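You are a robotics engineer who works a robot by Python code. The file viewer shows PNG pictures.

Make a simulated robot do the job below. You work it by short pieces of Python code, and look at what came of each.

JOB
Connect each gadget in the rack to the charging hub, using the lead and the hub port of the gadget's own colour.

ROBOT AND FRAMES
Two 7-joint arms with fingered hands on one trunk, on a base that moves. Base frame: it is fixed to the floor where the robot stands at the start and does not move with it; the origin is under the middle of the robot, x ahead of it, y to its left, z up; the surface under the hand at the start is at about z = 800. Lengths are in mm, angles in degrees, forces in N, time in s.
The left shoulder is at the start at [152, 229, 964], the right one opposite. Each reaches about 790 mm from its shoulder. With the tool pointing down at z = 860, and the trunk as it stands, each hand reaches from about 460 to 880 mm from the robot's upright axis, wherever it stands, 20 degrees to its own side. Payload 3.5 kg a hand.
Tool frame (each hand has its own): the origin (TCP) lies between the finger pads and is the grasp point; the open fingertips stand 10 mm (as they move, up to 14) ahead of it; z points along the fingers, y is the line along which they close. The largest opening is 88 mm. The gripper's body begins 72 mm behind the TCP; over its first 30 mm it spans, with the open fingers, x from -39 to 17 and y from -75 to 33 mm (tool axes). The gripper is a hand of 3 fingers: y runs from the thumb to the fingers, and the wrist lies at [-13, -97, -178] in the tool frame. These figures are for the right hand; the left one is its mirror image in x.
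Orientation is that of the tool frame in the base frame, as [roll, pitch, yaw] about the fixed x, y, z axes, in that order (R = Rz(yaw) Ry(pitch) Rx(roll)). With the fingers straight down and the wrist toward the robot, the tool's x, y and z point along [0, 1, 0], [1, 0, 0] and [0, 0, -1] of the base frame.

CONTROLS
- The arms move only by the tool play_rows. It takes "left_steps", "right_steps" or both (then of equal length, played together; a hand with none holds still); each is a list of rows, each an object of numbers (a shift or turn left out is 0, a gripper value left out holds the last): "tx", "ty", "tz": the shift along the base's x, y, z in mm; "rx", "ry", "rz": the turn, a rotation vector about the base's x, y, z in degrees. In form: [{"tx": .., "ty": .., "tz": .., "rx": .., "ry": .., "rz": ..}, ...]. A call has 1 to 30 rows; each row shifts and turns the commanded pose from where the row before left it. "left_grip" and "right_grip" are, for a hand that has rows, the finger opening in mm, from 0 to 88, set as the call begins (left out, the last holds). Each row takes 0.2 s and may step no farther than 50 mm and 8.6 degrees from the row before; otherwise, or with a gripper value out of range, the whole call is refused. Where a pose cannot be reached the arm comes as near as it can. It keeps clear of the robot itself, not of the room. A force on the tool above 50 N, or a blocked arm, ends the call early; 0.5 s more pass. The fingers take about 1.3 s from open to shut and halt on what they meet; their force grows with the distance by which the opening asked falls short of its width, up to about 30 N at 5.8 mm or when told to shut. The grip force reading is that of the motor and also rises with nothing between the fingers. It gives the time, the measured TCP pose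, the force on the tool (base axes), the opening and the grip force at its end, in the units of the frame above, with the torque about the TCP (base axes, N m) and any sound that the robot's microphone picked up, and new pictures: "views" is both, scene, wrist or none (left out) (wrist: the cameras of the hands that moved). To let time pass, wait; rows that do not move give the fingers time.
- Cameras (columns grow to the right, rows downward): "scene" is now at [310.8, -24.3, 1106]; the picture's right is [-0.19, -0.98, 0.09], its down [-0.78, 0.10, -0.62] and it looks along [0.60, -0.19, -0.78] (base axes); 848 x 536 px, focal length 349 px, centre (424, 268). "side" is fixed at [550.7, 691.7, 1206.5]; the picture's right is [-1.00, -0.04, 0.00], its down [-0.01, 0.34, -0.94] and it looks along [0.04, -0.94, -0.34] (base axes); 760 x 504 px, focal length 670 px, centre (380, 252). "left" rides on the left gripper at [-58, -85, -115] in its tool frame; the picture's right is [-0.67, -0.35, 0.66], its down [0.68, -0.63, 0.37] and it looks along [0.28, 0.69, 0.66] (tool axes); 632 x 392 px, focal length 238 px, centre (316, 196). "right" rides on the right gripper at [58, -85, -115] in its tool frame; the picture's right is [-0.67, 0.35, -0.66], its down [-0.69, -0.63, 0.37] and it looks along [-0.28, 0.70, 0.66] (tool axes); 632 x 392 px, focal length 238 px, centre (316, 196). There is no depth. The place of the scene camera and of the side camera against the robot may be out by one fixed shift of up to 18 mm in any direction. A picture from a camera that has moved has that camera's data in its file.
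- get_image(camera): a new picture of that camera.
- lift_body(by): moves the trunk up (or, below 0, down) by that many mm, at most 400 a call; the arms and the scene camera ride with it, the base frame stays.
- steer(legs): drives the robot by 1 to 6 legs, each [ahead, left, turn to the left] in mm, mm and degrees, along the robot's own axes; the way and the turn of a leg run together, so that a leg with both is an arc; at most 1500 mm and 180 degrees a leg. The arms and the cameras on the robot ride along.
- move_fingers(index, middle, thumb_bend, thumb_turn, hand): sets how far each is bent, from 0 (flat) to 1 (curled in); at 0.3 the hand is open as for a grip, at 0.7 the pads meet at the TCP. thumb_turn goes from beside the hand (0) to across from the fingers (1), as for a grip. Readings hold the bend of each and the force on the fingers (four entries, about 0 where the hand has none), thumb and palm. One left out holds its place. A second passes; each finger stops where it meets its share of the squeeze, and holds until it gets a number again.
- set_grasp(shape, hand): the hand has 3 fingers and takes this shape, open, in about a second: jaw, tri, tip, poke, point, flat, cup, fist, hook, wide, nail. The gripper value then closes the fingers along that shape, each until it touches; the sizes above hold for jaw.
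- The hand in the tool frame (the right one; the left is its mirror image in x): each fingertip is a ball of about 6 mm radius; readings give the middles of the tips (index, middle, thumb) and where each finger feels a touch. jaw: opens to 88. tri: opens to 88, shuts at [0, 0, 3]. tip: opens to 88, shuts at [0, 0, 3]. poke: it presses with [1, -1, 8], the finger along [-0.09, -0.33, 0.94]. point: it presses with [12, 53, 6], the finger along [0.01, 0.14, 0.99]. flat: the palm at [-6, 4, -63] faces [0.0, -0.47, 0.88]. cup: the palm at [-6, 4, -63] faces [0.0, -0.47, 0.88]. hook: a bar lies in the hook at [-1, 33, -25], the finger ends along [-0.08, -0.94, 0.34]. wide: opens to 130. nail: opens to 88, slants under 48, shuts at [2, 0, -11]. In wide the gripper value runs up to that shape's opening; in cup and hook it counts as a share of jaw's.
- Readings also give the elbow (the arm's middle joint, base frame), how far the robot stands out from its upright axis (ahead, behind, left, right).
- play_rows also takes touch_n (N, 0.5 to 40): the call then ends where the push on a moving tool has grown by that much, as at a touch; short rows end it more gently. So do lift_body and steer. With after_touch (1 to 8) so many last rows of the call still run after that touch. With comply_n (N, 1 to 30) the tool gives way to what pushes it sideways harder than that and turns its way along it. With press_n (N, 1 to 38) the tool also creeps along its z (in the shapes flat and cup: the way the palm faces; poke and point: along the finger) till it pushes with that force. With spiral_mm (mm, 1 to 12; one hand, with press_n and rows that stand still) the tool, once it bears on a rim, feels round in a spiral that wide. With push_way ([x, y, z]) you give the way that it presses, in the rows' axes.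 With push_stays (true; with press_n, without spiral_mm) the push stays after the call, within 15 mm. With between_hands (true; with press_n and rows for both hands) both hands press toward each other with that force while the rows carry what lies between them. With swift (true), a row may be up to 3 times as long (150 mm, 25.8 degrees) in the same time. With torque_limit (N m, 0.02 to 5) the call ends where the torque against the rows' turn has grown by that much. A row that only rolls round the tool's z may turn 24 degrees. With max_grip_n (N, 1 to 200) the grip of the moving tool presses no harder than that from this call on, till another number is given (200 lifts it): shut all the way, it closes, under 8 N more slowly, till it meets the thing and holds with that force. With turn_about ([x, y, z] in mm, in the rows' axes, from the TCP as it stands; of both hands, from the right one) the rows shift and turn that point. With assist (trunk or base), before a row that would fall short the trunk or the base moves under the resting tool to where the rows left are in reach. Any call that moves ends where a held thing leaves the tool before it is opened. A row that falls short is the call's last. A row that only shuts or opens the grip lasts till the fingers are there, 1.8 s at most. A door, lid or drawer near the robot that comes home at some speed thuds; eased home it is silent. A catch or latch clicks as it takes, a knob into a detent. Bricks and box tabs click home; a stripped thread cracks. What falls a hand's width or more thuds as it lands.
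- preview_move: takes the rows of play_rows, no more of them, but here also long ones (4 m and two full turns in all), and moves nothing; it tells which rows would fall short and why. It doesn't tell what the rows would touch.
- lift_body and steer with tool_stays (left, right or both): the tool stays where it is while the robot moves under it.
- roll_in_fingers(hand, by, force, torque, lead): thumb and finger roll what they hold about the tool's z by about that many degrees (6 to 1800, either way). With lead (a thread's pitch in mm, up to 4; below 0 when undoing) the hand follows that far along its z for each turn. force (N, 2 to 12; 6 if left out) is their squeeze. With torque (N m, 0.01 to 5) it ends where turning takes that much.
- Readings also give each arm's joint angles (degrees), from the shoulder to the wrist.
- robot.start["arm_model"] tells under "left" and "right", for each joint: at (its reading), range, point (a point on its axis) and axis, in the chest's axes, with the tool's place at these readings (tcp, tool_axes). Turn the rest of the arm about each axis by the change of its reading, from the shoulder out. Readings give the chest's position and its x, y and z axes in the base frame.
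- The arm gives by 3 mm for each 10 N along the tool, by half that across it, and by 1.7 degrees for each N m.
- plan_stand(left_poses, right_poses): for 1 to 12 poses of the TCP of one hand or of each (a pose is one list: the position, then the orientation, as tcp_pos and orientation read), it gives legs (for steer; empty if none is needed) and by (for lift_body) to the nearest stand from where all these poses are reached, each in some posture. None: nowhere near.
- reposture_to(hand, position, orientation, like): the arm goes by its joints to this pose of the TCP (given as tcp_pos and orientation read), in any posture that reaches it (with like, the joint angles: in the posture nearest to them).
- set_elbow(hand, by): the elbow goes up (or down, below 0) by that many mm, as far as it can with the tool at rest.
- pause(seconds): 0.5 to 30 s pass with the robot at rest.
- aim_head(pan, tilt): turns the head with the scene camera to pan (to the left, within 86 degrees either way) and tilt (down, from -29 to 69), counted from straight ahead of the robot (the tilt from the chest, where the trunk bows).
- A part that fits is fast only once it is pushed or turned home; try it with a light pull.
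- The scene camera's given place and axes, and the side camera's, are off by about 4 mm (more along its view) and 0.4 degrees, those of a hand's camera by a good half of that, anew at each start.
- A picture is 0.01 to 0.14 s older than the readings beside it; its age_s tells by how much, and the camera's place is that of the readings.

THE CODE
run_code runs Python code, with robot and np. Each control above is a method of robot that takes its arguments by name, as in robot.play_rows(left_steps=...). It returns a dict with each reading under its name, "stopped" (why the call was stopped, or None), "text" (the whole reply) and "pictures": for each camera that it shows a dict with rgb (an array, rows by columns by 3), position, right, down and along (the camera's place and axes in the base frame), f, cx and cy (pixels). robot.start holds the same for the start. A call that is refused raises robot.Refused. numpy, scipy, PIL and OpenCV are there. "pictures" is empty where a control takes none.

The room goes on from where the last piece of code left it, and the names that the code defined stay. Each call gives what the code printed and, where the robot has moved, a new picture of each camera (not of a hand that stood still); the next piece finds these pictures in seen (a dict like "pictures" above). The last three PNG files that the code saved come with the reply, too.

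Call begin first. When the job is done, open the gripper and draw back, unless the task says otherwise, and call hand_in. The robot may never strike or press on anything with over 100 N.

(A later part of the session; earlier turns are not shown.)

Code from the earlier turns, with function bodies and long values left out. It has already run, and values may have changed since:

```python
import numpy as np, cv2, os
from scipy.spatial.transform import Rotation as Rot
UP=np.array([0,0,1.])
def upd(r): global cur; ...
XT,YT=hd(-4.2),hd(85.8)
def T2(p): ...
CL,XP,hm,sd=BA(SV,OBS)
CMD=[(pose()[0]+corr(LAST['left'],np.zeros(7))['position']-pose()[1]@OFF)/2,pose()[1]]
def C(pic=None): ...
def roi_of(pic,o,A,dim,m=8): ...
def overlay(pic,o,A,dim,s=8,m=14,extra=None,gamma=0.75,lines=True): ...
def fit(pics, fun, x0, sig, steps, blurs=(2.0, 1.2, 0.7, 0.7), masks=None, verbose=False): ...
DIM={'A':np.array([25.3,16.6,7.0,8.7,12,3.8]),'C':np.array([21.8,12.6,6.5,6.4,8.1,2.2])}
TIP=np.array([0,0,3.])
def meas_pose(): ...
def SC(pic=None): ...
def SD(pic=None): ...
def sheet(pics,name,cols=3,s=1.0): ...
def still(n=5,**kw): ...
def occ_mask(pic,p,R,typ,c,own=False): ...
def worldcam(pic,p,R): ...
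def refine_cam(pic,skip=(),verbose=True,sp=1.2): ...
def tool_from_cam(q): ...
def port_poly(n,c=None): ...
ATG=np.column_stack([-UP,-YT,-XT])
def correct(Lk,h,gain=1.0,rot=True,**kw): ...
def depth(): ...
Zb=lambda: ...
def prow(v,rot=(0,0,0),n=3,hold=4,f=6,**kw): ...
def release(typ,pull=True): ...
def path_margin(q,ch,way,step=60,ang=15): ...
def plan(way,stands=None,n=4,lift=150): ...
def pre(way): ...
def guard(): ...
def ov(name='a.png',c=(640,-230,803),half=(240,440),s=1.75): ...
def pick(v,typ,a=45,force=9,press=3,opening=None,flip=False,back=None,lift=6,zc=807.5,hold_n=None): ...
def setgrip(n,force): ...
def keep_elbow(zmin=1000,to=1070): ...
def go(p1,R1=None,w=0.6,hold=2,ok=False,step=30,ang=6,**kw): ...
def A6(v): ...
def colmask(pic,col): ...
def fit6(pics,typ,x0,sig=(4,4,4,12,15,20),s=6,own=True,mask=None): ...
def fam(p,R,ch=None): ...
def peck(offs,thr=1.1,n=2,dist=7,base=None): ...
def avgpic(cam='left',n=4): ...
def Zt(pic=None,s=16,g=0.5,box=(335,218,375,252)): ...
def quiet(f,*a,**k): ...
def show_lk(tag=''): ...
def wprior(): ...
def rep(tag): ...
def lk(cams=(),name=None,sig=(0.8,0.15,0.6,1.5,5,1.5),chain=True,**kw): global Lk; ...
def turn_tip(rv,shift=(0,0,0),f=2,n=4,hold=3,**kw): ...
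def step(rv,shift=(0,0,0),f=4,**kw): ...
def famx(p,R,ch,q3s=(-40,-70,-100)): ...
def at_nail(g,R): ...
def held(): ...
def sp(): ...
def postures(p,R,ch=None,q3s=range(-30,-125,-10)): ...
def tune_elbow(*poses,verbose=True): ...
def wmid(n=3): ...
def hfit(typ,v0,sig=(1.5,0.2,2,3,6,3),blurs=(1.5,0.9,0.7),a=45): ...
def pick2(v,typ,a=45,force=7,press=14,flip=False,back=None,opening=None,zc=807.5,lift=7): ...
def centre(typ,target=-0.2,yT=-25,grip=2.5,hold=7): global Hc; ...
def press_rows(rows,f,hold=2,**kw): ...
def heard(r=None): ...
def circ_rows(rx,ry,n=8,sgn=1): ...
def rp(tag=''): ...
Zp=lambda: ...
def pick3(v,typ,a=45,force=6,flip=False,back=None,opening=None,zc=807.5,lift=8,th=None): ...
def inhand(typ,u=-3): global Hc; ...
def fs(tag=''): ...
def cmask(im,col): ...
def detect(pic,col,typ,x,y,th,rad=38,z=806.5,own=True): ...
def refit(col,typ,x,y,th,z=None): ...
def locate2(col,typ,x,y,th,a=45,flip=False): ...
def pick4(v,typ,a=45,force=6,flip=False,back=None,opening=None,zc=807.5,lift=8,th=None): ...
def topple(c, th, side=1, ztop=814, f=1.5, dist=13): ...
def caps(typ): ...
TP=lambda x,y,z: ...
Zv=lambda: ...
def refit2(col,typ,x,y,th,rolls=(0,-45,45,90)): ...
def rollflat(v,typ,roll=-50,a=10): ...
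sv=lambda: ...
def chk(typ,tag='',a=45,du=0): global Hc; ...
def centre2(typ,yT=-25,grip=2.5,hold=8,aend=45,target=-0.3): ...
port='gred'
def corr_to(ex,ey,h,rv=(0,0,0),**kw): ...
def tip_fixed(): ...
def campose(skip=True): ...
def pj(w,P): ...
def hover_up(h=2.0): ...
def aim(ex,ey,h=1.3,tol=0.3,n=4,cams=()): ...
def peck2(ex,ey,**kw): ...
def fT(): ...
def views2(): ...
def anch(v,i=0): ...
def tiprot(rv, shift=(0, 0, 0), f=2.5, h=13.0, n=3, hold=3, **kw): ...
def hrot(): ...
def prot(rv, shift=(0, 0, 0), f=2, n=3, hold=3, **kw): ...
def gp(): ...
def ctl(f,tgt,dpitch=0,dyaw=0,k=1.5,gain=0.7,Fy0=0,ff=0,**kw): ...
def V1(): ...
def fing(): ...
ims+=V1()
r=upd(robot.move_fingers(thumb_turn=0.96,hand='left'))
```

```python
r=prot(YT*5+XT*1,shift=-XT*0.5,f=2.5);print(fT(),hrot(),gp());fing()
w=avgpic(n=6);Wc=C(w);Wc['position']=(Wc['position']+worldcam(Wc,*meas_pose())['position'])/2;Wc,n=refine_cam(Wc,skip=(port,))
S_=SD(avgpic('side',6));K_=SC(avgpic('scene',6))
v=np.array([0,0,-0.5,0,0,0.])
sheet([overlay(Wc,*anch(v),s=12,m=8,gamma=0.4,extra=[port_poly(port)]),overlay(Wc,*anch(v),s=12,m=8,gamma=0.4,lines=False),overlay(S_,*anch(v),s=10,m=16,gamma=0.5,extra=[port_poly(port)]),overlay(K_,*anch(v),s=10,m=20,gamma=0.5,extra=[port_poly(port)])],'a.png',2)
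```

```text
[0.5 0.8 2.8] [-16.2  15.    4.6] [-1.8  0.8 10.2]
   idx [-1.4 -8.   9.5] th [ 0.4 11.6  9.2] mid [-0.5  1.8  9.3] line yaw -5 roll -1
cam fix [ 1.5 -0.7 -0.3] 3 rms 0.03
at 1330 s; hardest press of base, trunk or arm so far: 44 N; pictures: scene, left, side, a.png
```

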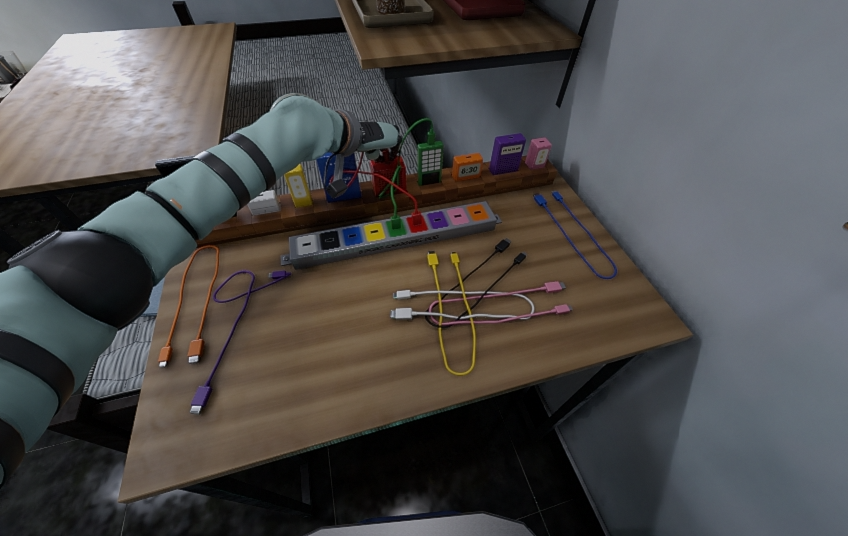

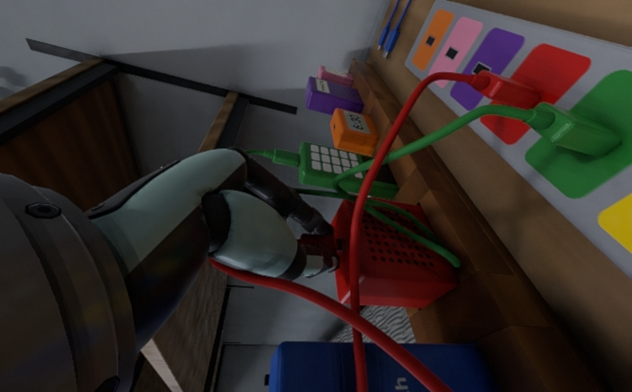

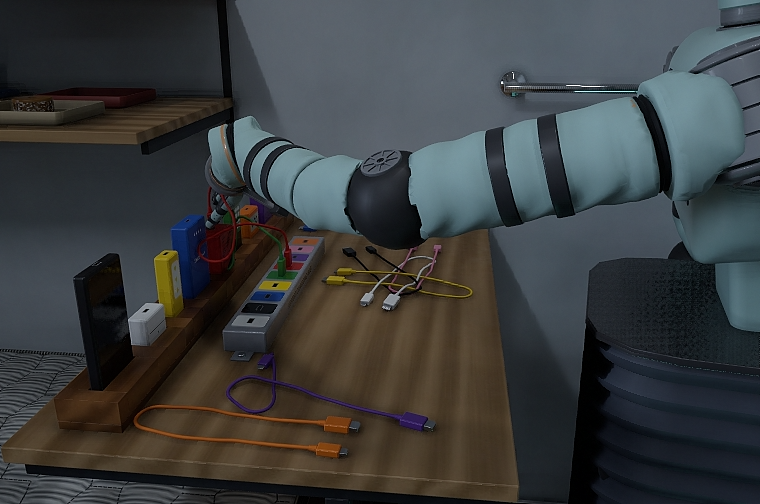

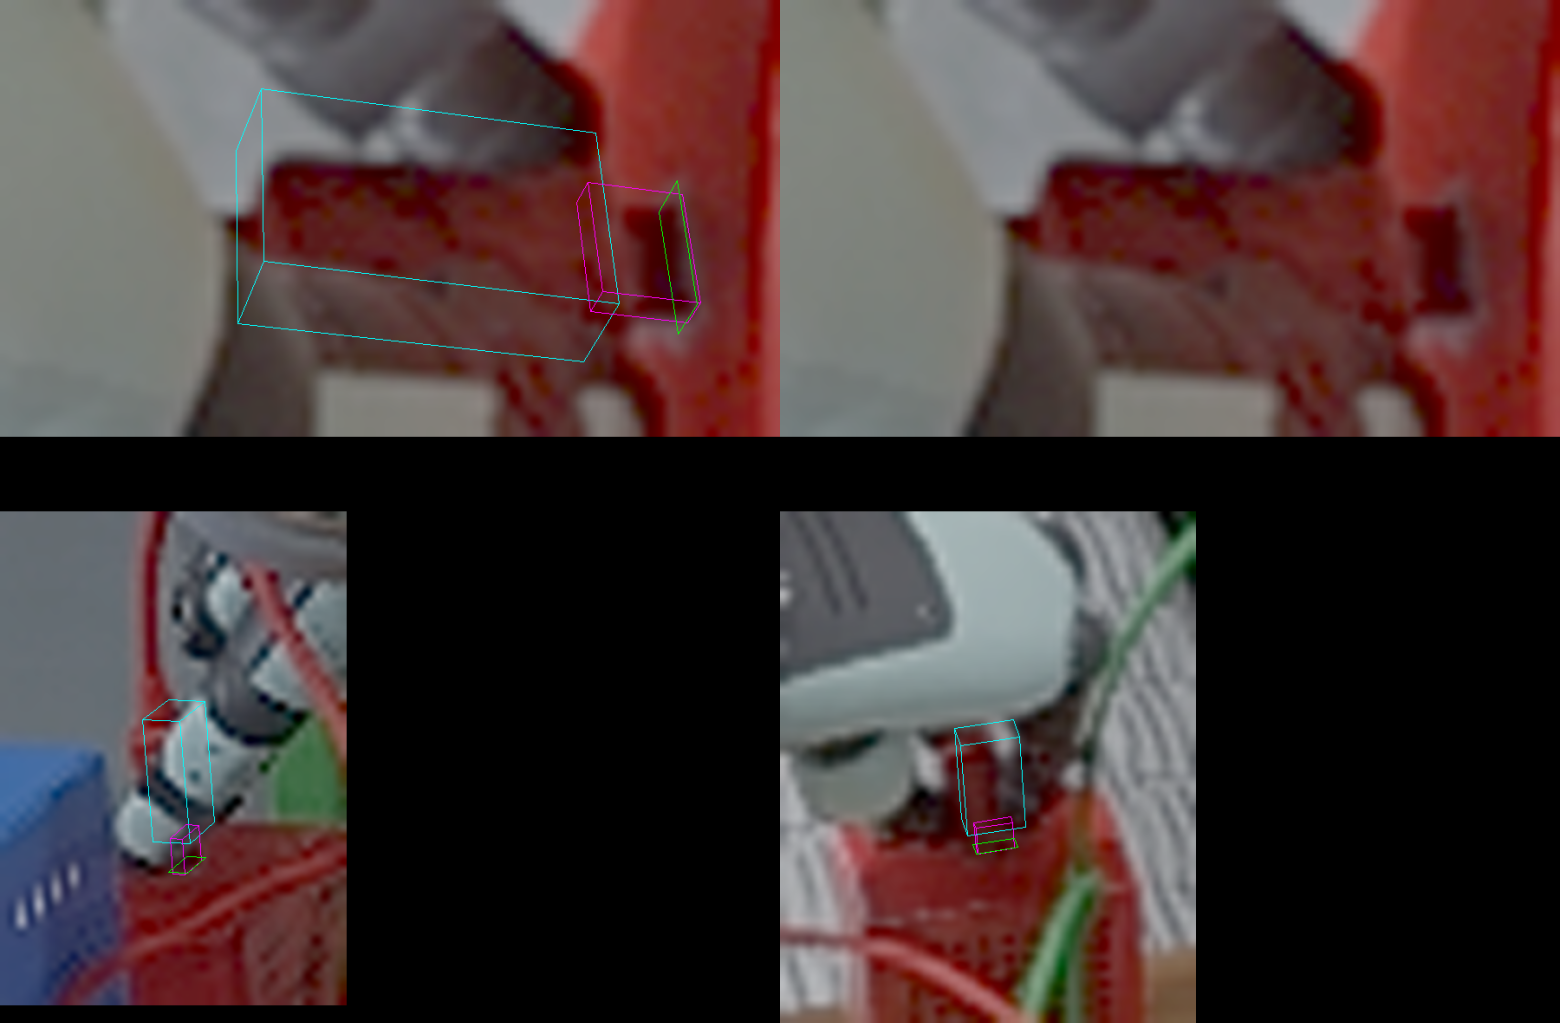

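```python
def fstate():
    p,R,n=campose();p=p*0.65+meas_pose()[0]*0.35 if n>=2 else (p+meas_pose()[0])/2
    t=np.array(cur['left_fingertips']);a=T2(p+R@t[0]-XP[port]);b=T2(p+R@t[2]-XP[port]);d=b-a
    return dict(mid=(a+b)/2,idx=a,th=b,yaw=np.degrees(np.arctan2(-d[0],d[1])),roll=np.degrees(np.arctan2(d[2],d[1])),g=T2(p+R@TIP-XP[port]))
def fshow(tag=''):
    s=fstate();print(tag,'mid',s['mid'].round(1),'line y%.0f r%.0f'%(s['yaw'],s['roll']),'gz %.1f'%s['g'][2],'F',fT().round(1),'hand',hrot().round(0),'ff',cur['left_finger forces'][0],cur['stopped'] or '',heard() or '');return s
def pmid(rv,shift,f,n=3,hold=3,**kw):
    # turn about the fingertips' midpoint
    t=np.array(cur['left_fingertips']);arm=-CMD[1]@((t[0]+t[2])/2);dR=Rot.from_rotvec(np.radians(rv)).as_matrix()
    rows=[dict(zip(('tx','ty','tz','rx','ry','rz'),map(float,np.r_[dR@arm-arm+np.array(shift,float),rv]/n)))]*n
    return press_rows(rows,f,hold=hold,**kw)
def ctl2(f,tgt=(0,0),dpitch=0,dyaw=0,k=1.3,gain=0.7,ff=0,**kw):
    s=fstate();F=fT();d=np.clip(gain*(np.array(tgt)-s['mid'][:2]),-1.5,1.5)
    roll=float(np.clip(k*(F[1]-d[1]*0.9),-3.5,3.5))+ff
    pmid(XT*roll+YT*dpitch+UP*dyaw,XT*d[0]+YT*d[1],f,**kw);s=fshow('f%.1f'%f);return bool(heard())
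ims=[]
ctl2(2.5,(-0.7,0),dpitch=-1);ims+=V1()
for dy in (3,3,3,-4,-4,-4):
    ctl2(3,(-0.7,0),dyaw=dy);ims+=V1()
sheet(ims,'a.png',4)
```

```text
f2.5 mid [-0.7  0.7  9.6] line y-5 r2 gz 10.3 F [0.5 1.  2.7] hand [-14.  14.   5.] ff 8.1  
f3.0 mid [-0.9  0.4  9.3] line y-2 r4 gz 9.9 F [0.2 0.6 3.1] hand [-12.  13.   8.] ff 8.4  
f3.0 mid [-1.2 -0.1  9.2] line y1 r5 gz 9.8 F [0.3 1.  2.7] hand [-11.  13.  11.] ff 8.1  
f3.0 mid [-1.5  0.2  9. ] line y3 r5 gz 9.7 F [0.2 0.9 3. ] hand [-11.  13.  14.] ff 8.2  
f3.0 mid [-0.9  0.3  8.8] line y-1 r7 gz 9.4 F [0.6 0.1 3.6] hand [-9. 13. 10.] ff 8.7  
f3.0 mid [-0.6  0.3  8.8] line y-4 r5 gz 9.8 F [-0.3 -0.2  2.8] hand [-8. 13.  6.] ff 9.0  
f3.0 mid [-0.1  0.3  9.1] line y-8 r5 gz 10.1 F [-0.2  0.5  2.5] hand [-7. 13.  2.] ff 8.5
at 1340 s; hardest press of base, trunk or arm so far: 44 N; pictures: scene, left, side, a.png
```

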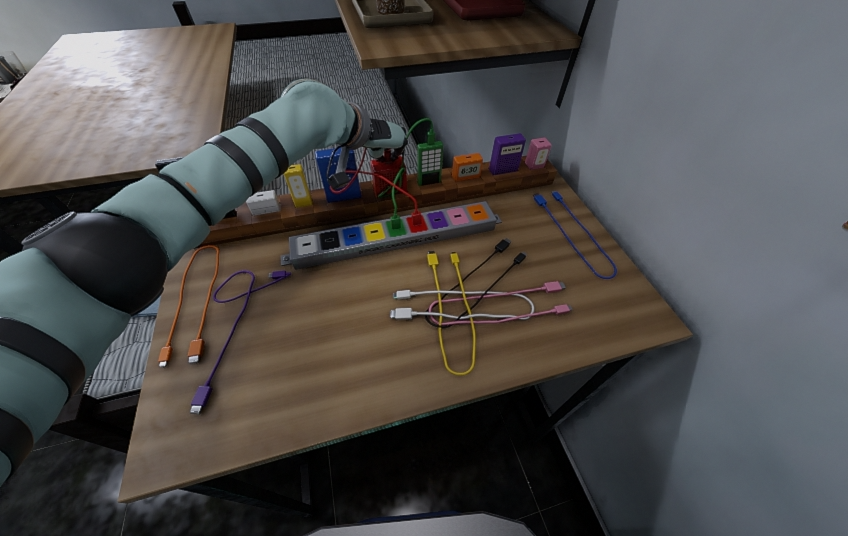

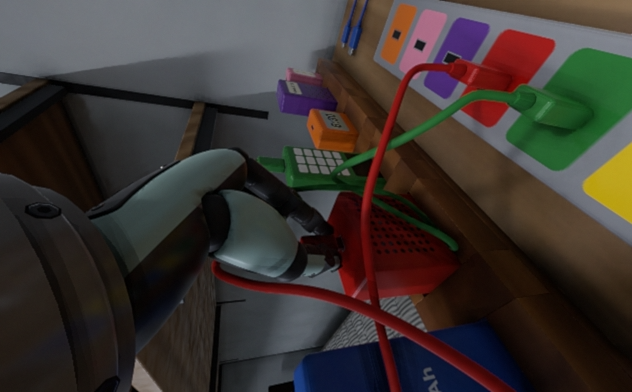

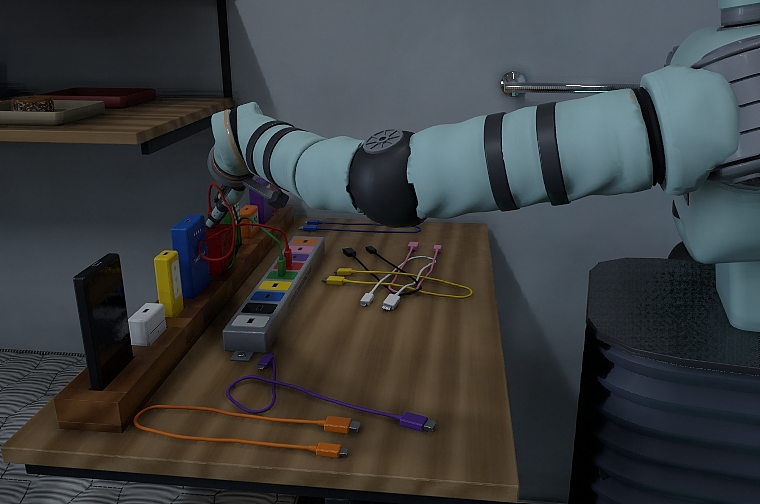

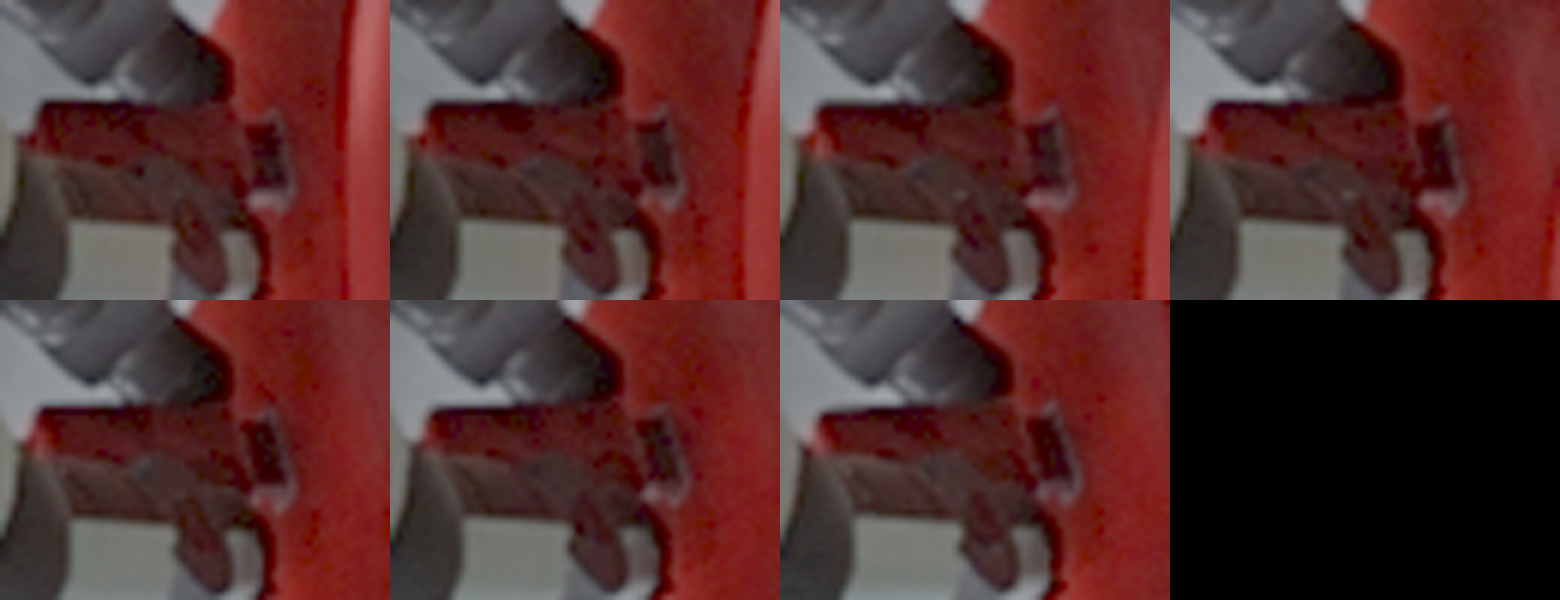

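```python
def wrist_now(n=3):
    w=C(avgpic(n=n));w['position']=(w['position']+worldcam(w,*meas_pose())['position'])/2
    w,k=quiet(refine_cam,w,skip=(port,));return w,k
def anch_fun(typ):
    def fun(v,i=0):
        A=Rot.from_rotvec(np.radians(XT*v[3]+YT*v[4]+UP*v[5])).as_matrix()@ATG
        d=DIM[typ].copy();d[3]=max(d[3]-v[2],0.3)
        return XP[port]+XT*v[0]+YT*v[1]-A[:,0]*d[3],A,d
    return fun
def afit(typ,v0=(0,0,1.5,0,0,0),sig=(0.8,0.8,1.5,4,8,3),name='a.png',cams=('side',)):
    w,k=wrist_now();p,R=tool_from_cam(w);pics=[w]+[SC(avgpic('scene',2)) if c=='scene' else SD(avgpic('side',2)) for c in cams]
    fun=anch_fun(typ);c=XP[port]+UP*15
    masks=[occ_mask(q,p,R,typ,c,i==0) for i,q in enumerate(pics)]
    v,sd=fit(pics,fun,np.array(v0,float),sig,[.3,.3,.3,1.5,1.5,1.5],masks=masks,blurs=(2,1.2,0.7))
    print('afit port',v[:2].round(1),'depth %.1f'%v[2],'tilt',v[3:].round(1),'sd',sd.round(1))
    if name:
        ims=[]
        for i,q in enumerate(pics):
            roi=roi_of(q,*fun(v),10);s=int(700/max(roi[2]-roi[0],roi[3]-roi[1]));q2=dict(q);q2['rgb']=(q['rgb']*(0.55+0.45*masks[i][...,None])).astype(np.uint8)
            ims+=[overlay(q2,*fun(v),s=s,m=10,gamma=0.45),overlay(q,*fun(v),s=s,m=10,gamma=0.45,lines=False)]
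        sheet(ims,name,2)
    return v
va=afit('C')
```

```text
afit port [0.3 0.5] depth 2.1 tilt [-1.6  2.8  2.2] sd [0.4 0.3 0.2 1.2 1.2 2.3]
at 1340 s; hardest press of base, trunk or arm so far: 44 N; pictures: a.png
```

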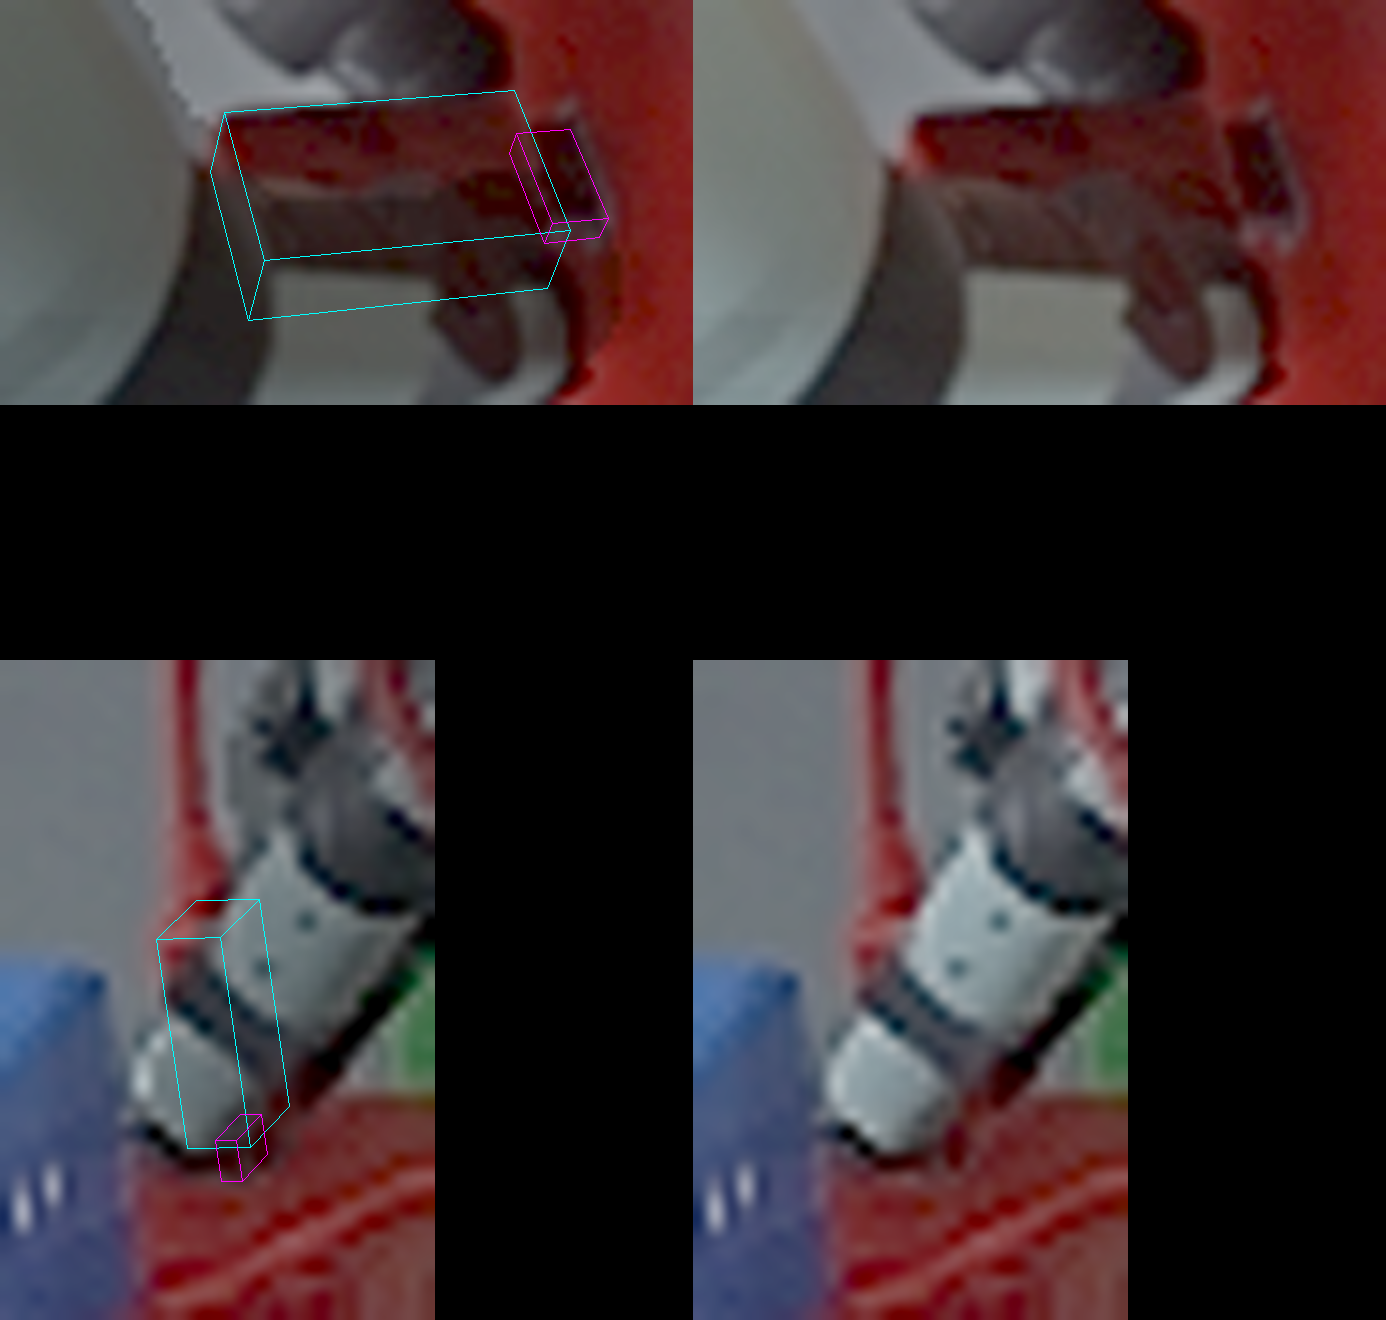

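```python
def ctl3(f,typ='C',yaw0=-2,k=1.3,gain=0.7,ff=0,dpitch=0,lean=None,**kw):
    global va
    s=fstate();F=fT();h=s['mid'][2]+va[2]
    Hg=XP[port][2]-820 if port[0]=='g' else 1e9
    want=np.array([-np.degrees(va[1]/Hg),np.degrees(va[0]/Hg)])   # the gadget's own lean
    er=va[3:5]-want
    d=np.clip(gain*h*np.radians([-er[1],er[0]]),-1.3,1.3)
    roll=float(np.clip(k*(F[1]-d[1]*0.9),-3.5,3.5))+ff;dyaw=float(np.clip(0.6*(yaw0-s['yaw']),-3,3))
    pmid(XT*roll+YT*dpitch+UP*dyaw,XT*d[0]+YT*d[1],f,**kw);hd_=bool(heard());s=fshow('f%.1f'%f)
    va=afit(typ,v0=np.r_[va[:2]*0.7,va[2],va[3:]*0.5],name=None);ims.extend(V1());return hd_
ims=[]
ctl3(4,left_grip=0,max_grip_n=12)
for f in (5.5,7,8.5,10,11.5,13):
    h=ctl3(f,ff=-0.8,hold=4)
    if h or abs(fT()[1])>2.5 or abs(va[3:5]).max()>9 or fstate()['idx'][2]<5: break
sheet(ims,'a.png',4)
```

```text
f4.0 mid [-0.8 -0.5  8.4] line y-5 r6 gz 8.4 F [-1.   0.2  3. ] hand [-7. 13.  6.] ff 16.0  
afit port [0.4 0.6] depth 2.4 tilt [4.3 2.7 2.7] sd [0.5 0.4 0.2 1.2 1.2 2.5]
f5.5 mid [-0.4 -0.9  8.4] line y-7 r8 gz 7.8 F [-0.4 -0.5  5. ] hand [-8. 13.  7.] ff 15.9  
afit port [0.7 1.1] depth 2.1 tilt [6.2 0.8 2.7] sd [0.5 0.4 0.2 1.  1.2 2.3]
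f7.0 mid [-0.6 -0.   7.2] line y-6 r9 gz 7.1 F [-0.4 -1.9  6.6] hand [-11.  13.  10.] ff 17.2  
afit port [1.1 1.4] depth 2.3 tilt [ 4.6 -3.   2.4] sd [0.5 0.4 0.2 1.  1.2 2.5]
f8.5 mid [-0.9  0.6  6.2] line y-1 r6 gz 6.0 F [-0.7 -1.3  8.2] hand [-16.  13.  12.] ff 17.3  
afit port [2.2 1.6] depth 2.8 tilt [ 3.3 -1.7 -1. ] sd [0.5 0.4 0.1 1.1 1.3 1.9]
f10.0 mid [0.1 0.5 6.7] line y-7 r7 gz 6.0 F [-1.9 -1.1 10. ] hand [-19.  14.  11.] ff 17.6  
afit port [3.5 1.9] depth 2.5 tilt [ 2.3 -4.6 -1.4] sd [0.5 0.3 0.1 1.  1.3 1.9]
f11.5 mid [0.8 1.6 6.8] line y-6 r7 gz 5.8 F [-2.7 -0.7 11.2] hand [-22.  13.  14.] ff 17.8  
afit port [4.2 2.4] depth 2.2 tilt [ 3.2 -4.4 -1.6] sd [0.4 0.3 0.1 1.  1.2 1.5]
f13.0 mid [1.4 1.5 7.1] line y-2 r8 gz 5.5 F [-3.7 -2.  12.5] hand [-24.  13.  16.] ff 18.9  
afit port [3.9 3.4] depth 1.6 tilt [ 3.9 -2.4 -1.3] sd [0.4 0.4 0.1 1.  1.2 1.5]
at 1351 s; hardest press of base, trunk or arm so far: 44 N; pictures: scene, left, side, a.png
```

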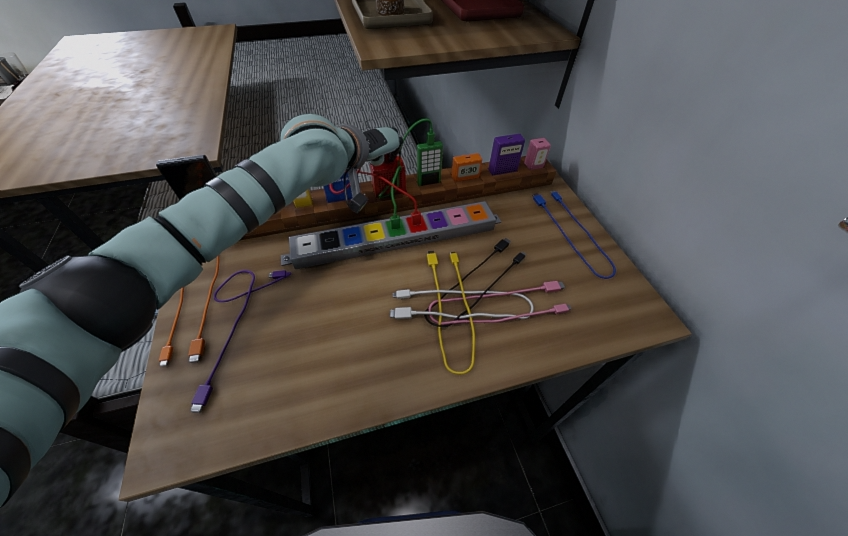

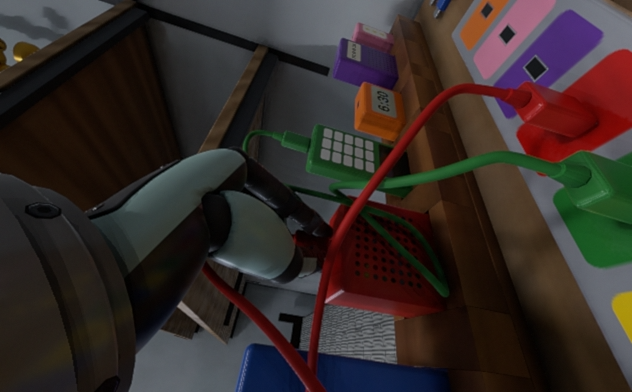

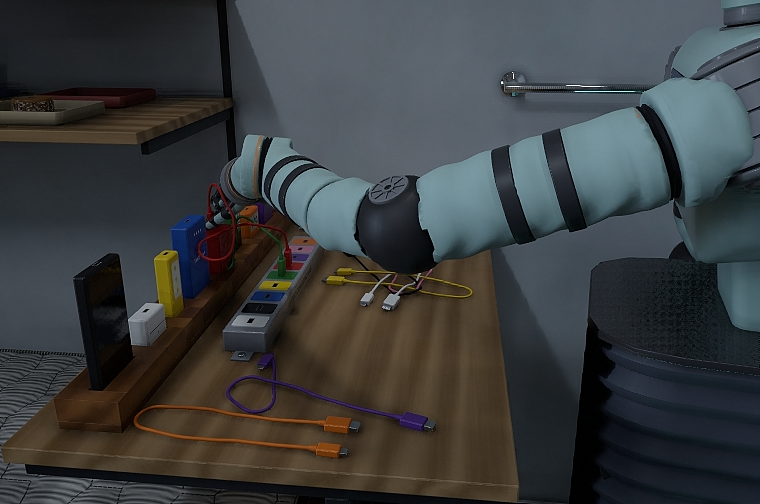

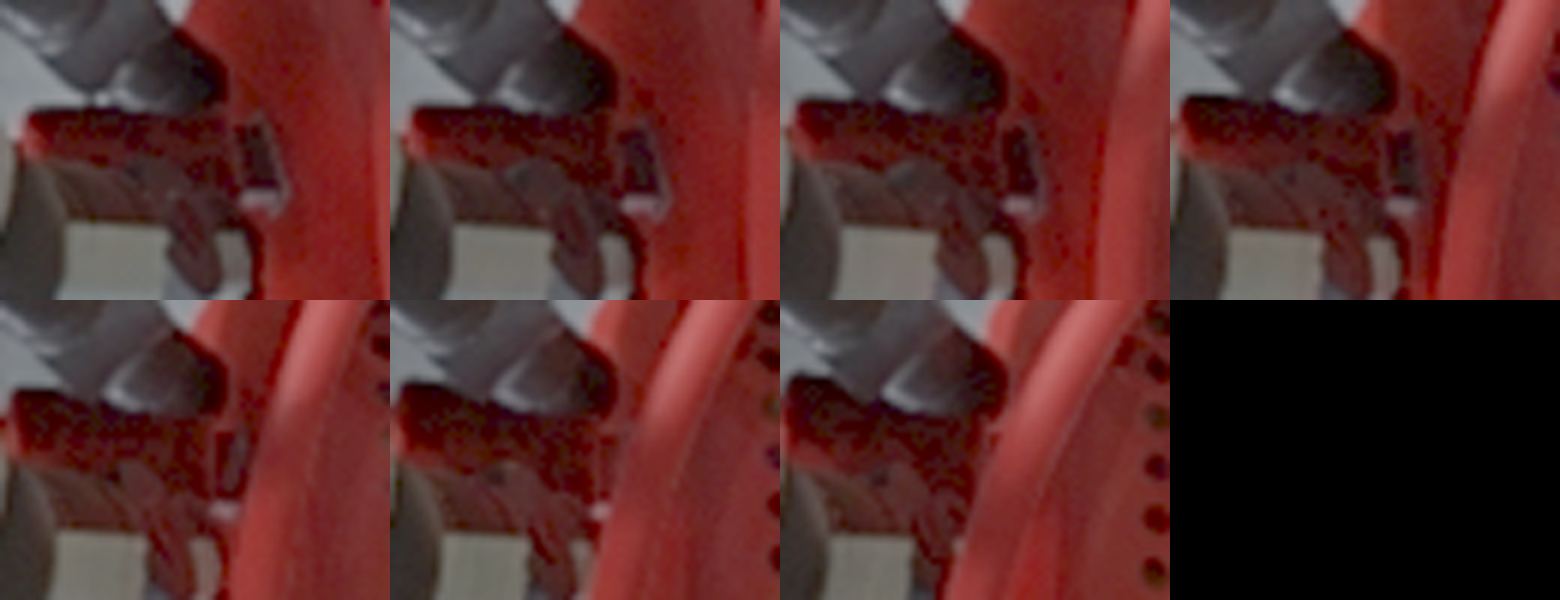

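```python
ims=[]
pmid(XT*3-UP*2,-XT*1.0-YT*0.6,7,hold=4);fshow()
pmid(XT*4-UP*3,-XT*1.0-YT*0.6,3,hold=5);fshow()
va=afit('C',v0=(0.5,0.5,2,0,0,0),name=None)
for i in range(3):
    ctl2(2.5,(-0.6,0.3),dyaw=-1.5 if i<2 else 0,ff=0.5);va=afit('C',v0=(0.3,0.3,2,0,0,0),name=None);ims+=V1()
va=afit('C',v0=(0.3,0.3,2,0,0,0));print(cur['left_fingertips'])
```

```text
mid [1.6 0.4 6. ] line y-5 r6 gz 5.2 F [-2.1 -0.9  7.2] hand [-21.  13.  14.] ff 18.5  
 mid [0.5 1.1 7.1] line y-6 r9 gz 6.3 F [-0.3 -2.1  3.3] hand [-17.  13.  12.] ff 18.5  
afit port [2.2 2.5] depth 2.2 tilt [ 3.2 -4.4  2.1] sd [0.6 0.4 0.2 1.1 1.3 2.4]
f2.5 mid [-0.   0.5  7. ] line y-7 r8 gz 6.2 F [-0.1 -0.6  2.7] hand [-18.  13.  10.] ff 17.3  
afit port [1.7 2.9] depth 1.4 tilt [ 1.2 -7.7 -0.3] sd [0.5 0.4 0.2 1.1 1.2 2.2]
f2.5 mid [0.5 0.6 7.1] line y-9 r8 gz 6.3 F [-0.8 -1.2  3. ] hand [-18.  14.   9.] ff 18.0  
afit port [1.3 2.7] depth 1.7 tilt [ 0.3 -6.8 -1.3] sd [0.5 0.4 0.2 1.1 1.2 2.2]
f2.5 mid [-0.4  0.9  6.9] line y-9 r7 gz 6.2 F [ 1.  -1.6  2.6] hand [-19.  14.   9.] ff 17.9  
afit port [1.6 2.8] depth 1.7 tilt [ 0.7 -7.3  0.7] sd [0.5 0.4 0.2 1.2 1.2 2.6]
afit port [1.6 2.9] depth 1.7 tilt [ 0.7 -7.1  0.3] sd [0.5 0.4 0.2 1.2 1.2 2.6]
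[[-1.4, 7.7, 5.5], [6.9, -2.0, -49.1], [8.0, -8.7, 2.0]]
at 1358 s; hardest press of base, trunk or arm so far: 44 N; pictures: scene, left, side, a.png
```

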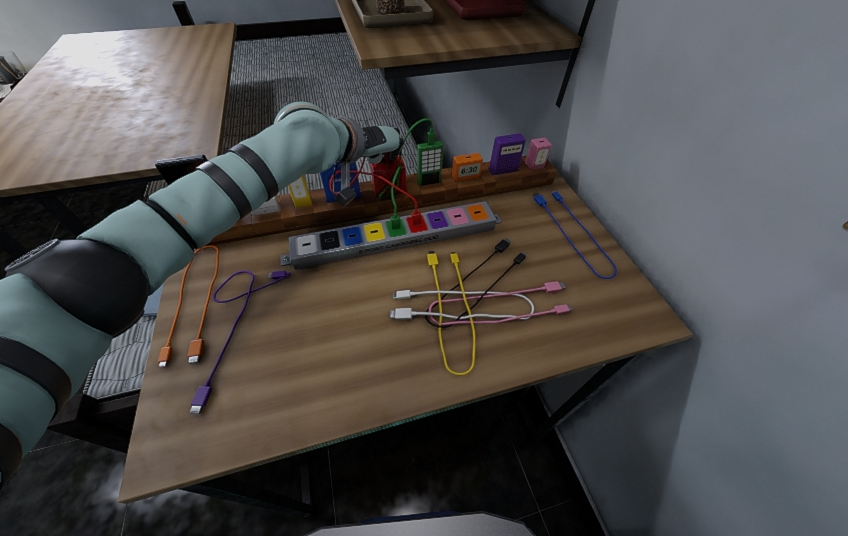

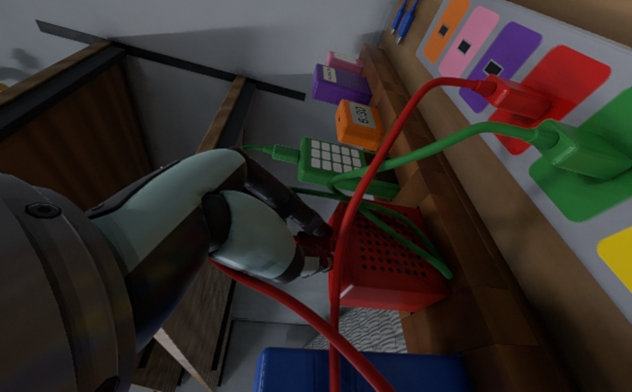

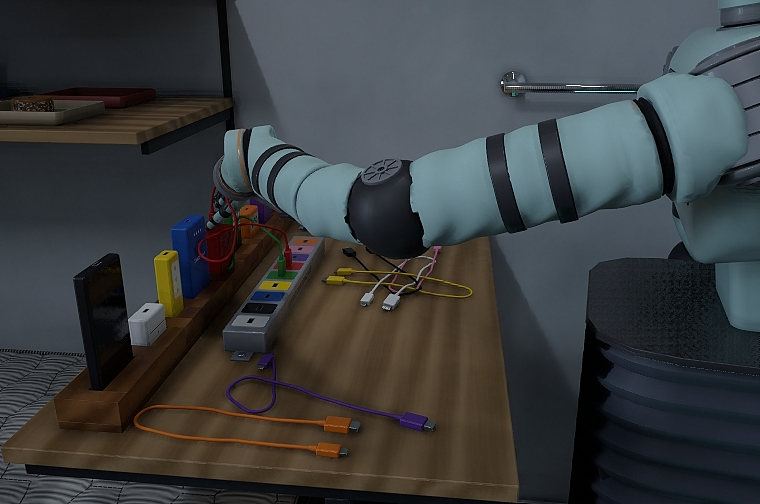

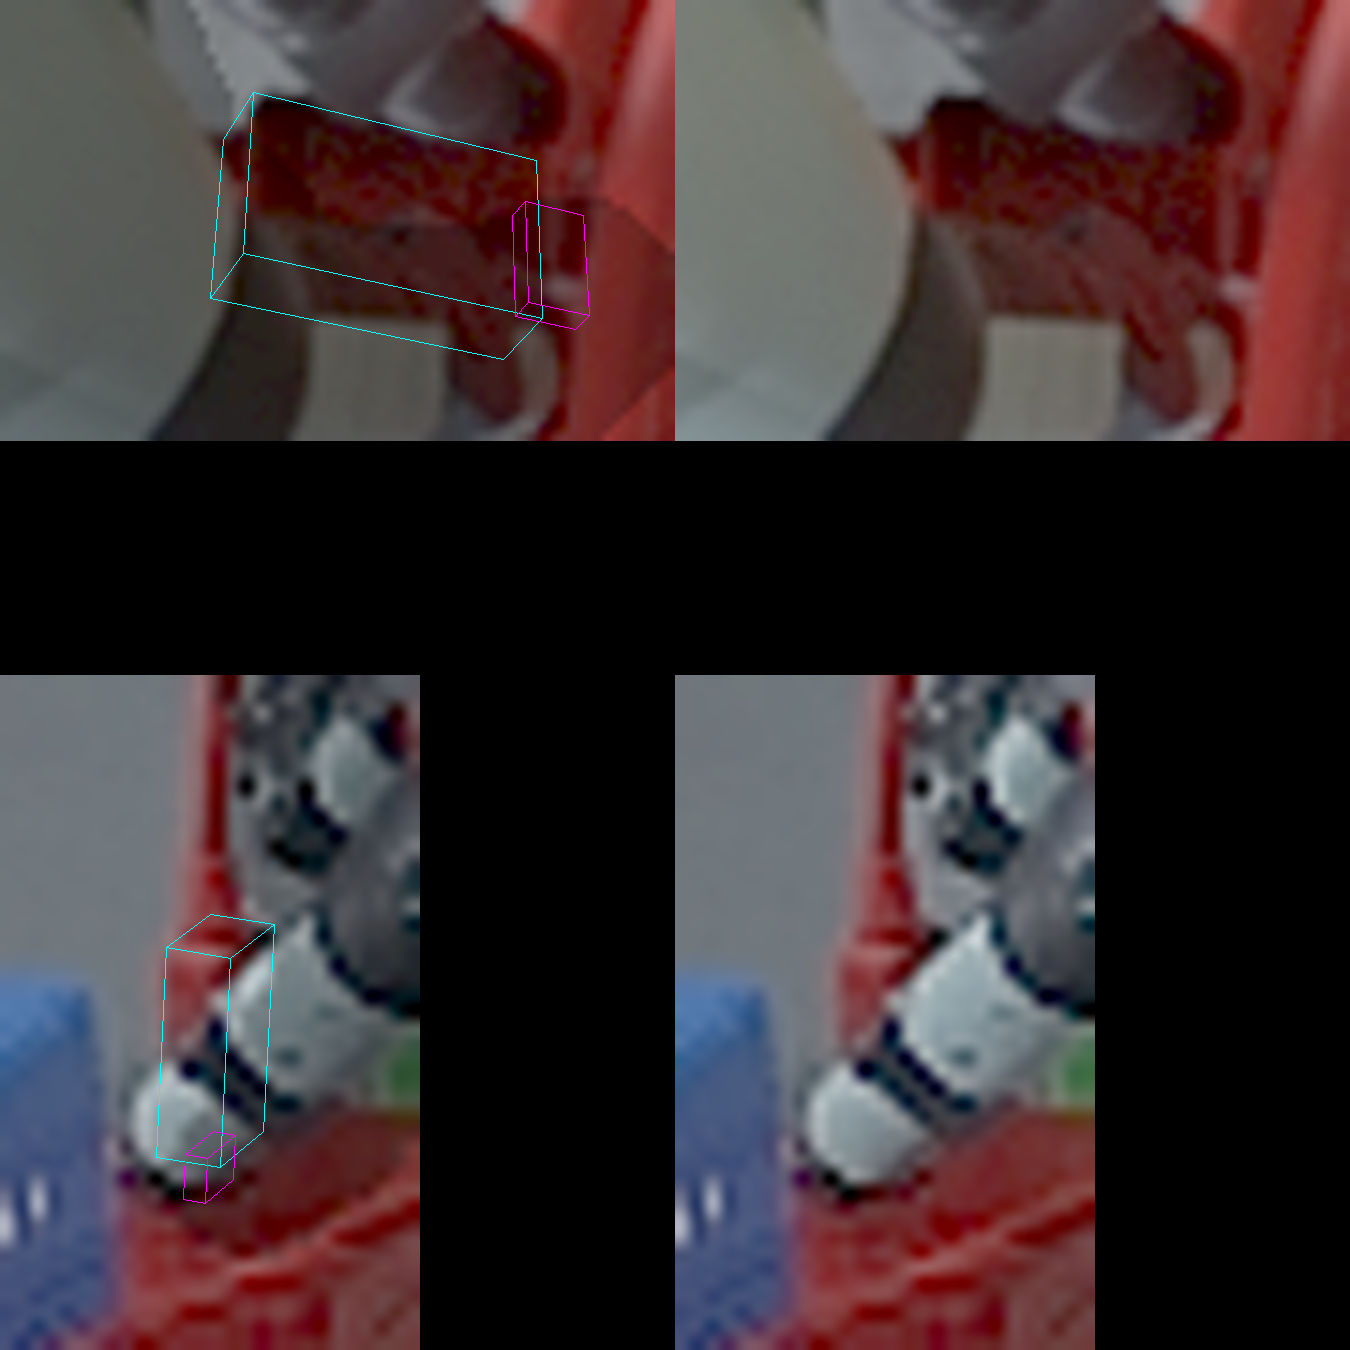

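```python
ims=[]
for gmax in (7,4,2):
    r=pmid(XT*2-UP*1.5,[0,0,0],1.5,hold=5,left_grip=0,max_grip_n=gmax);s=fshow('grip %g'%gmax);print(cur['left_fingertips'])
    dr=float(np.clip(3-s['roll'],-1,5));dy=float(np.clip(-2-s['yaw'],-4,1));d=np.clip((np.array([-0.3,0.3])-s['mid'][:2])*0.7,-1.5,1.5)
    pmid(XT*dr+UP*dy,XT*d[0]+YT*d[1],1.2);fshow('   ');ims+=V1()
va=afit('C',v0=(0.3,0.3,2,0,0,0),name='b.png');sheet(ims,'a.png',3)
```

```text
grip 7 mid [-1.2  2.3  7.4] line y-11 r-2 gz 7.6 F [ 0.7 -1.8  2.2] hand [-17.  14.   7.] ff 14.6  
[[-1.4, 6.1, 4.1], [7.3, -0.6, -48.8], [6.6, -11.2, 3.8]]
    mid [-1.9  0.9  7.2] line y-6 r2 gz 7.4 F [ 0.1 -1.2  1.3] hand [-12.  13.   9.] ff 13.6  
grip 4 mid [-2.1  1.8  7. ] line y-8 r4 gz 7.8 F [ 0.7 -0.3  1.8] hand [-10.  13.   8.] ff 9.3  
[[-2.2, 6.3, 4.6], [7.0, -2.4, -48.0], [5.1, -12.8, 3.8]]
    mid [-1.1  0.8  7.2] line y-4 r1 gz 8.4 F [0.  0.4 1.1] hand [-11.  13.   9.] ff 9.1  
grip 2 mid [-0.5  2.1  8. ] line y-5 r-2 gz 8.5 F [0.2 0.1 1.6] hand [-9. 13.  7.] ff 8.3  
[[-0.7, 4.9, 3.5], [7.1, -3.5, -43.0], [4.1, -13.8, 4.2]]
    mid [-0.8  1.7  8.5] line y-0 r3 gz 8.6 F [-0.2  0.5  0.6] hand [-4. 13.  9.] ff 8.0  
afit port [0.8 1. ] depth 2.6 tilt [-0.9 -2.3  2.1] sd [0.4 0.3 0.5 0.8 1.1 2.6]
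at 1368 s; hardest press of base, trunk or arm so far: 44 N; pictures: scene, left, side, b.png, a.png
```

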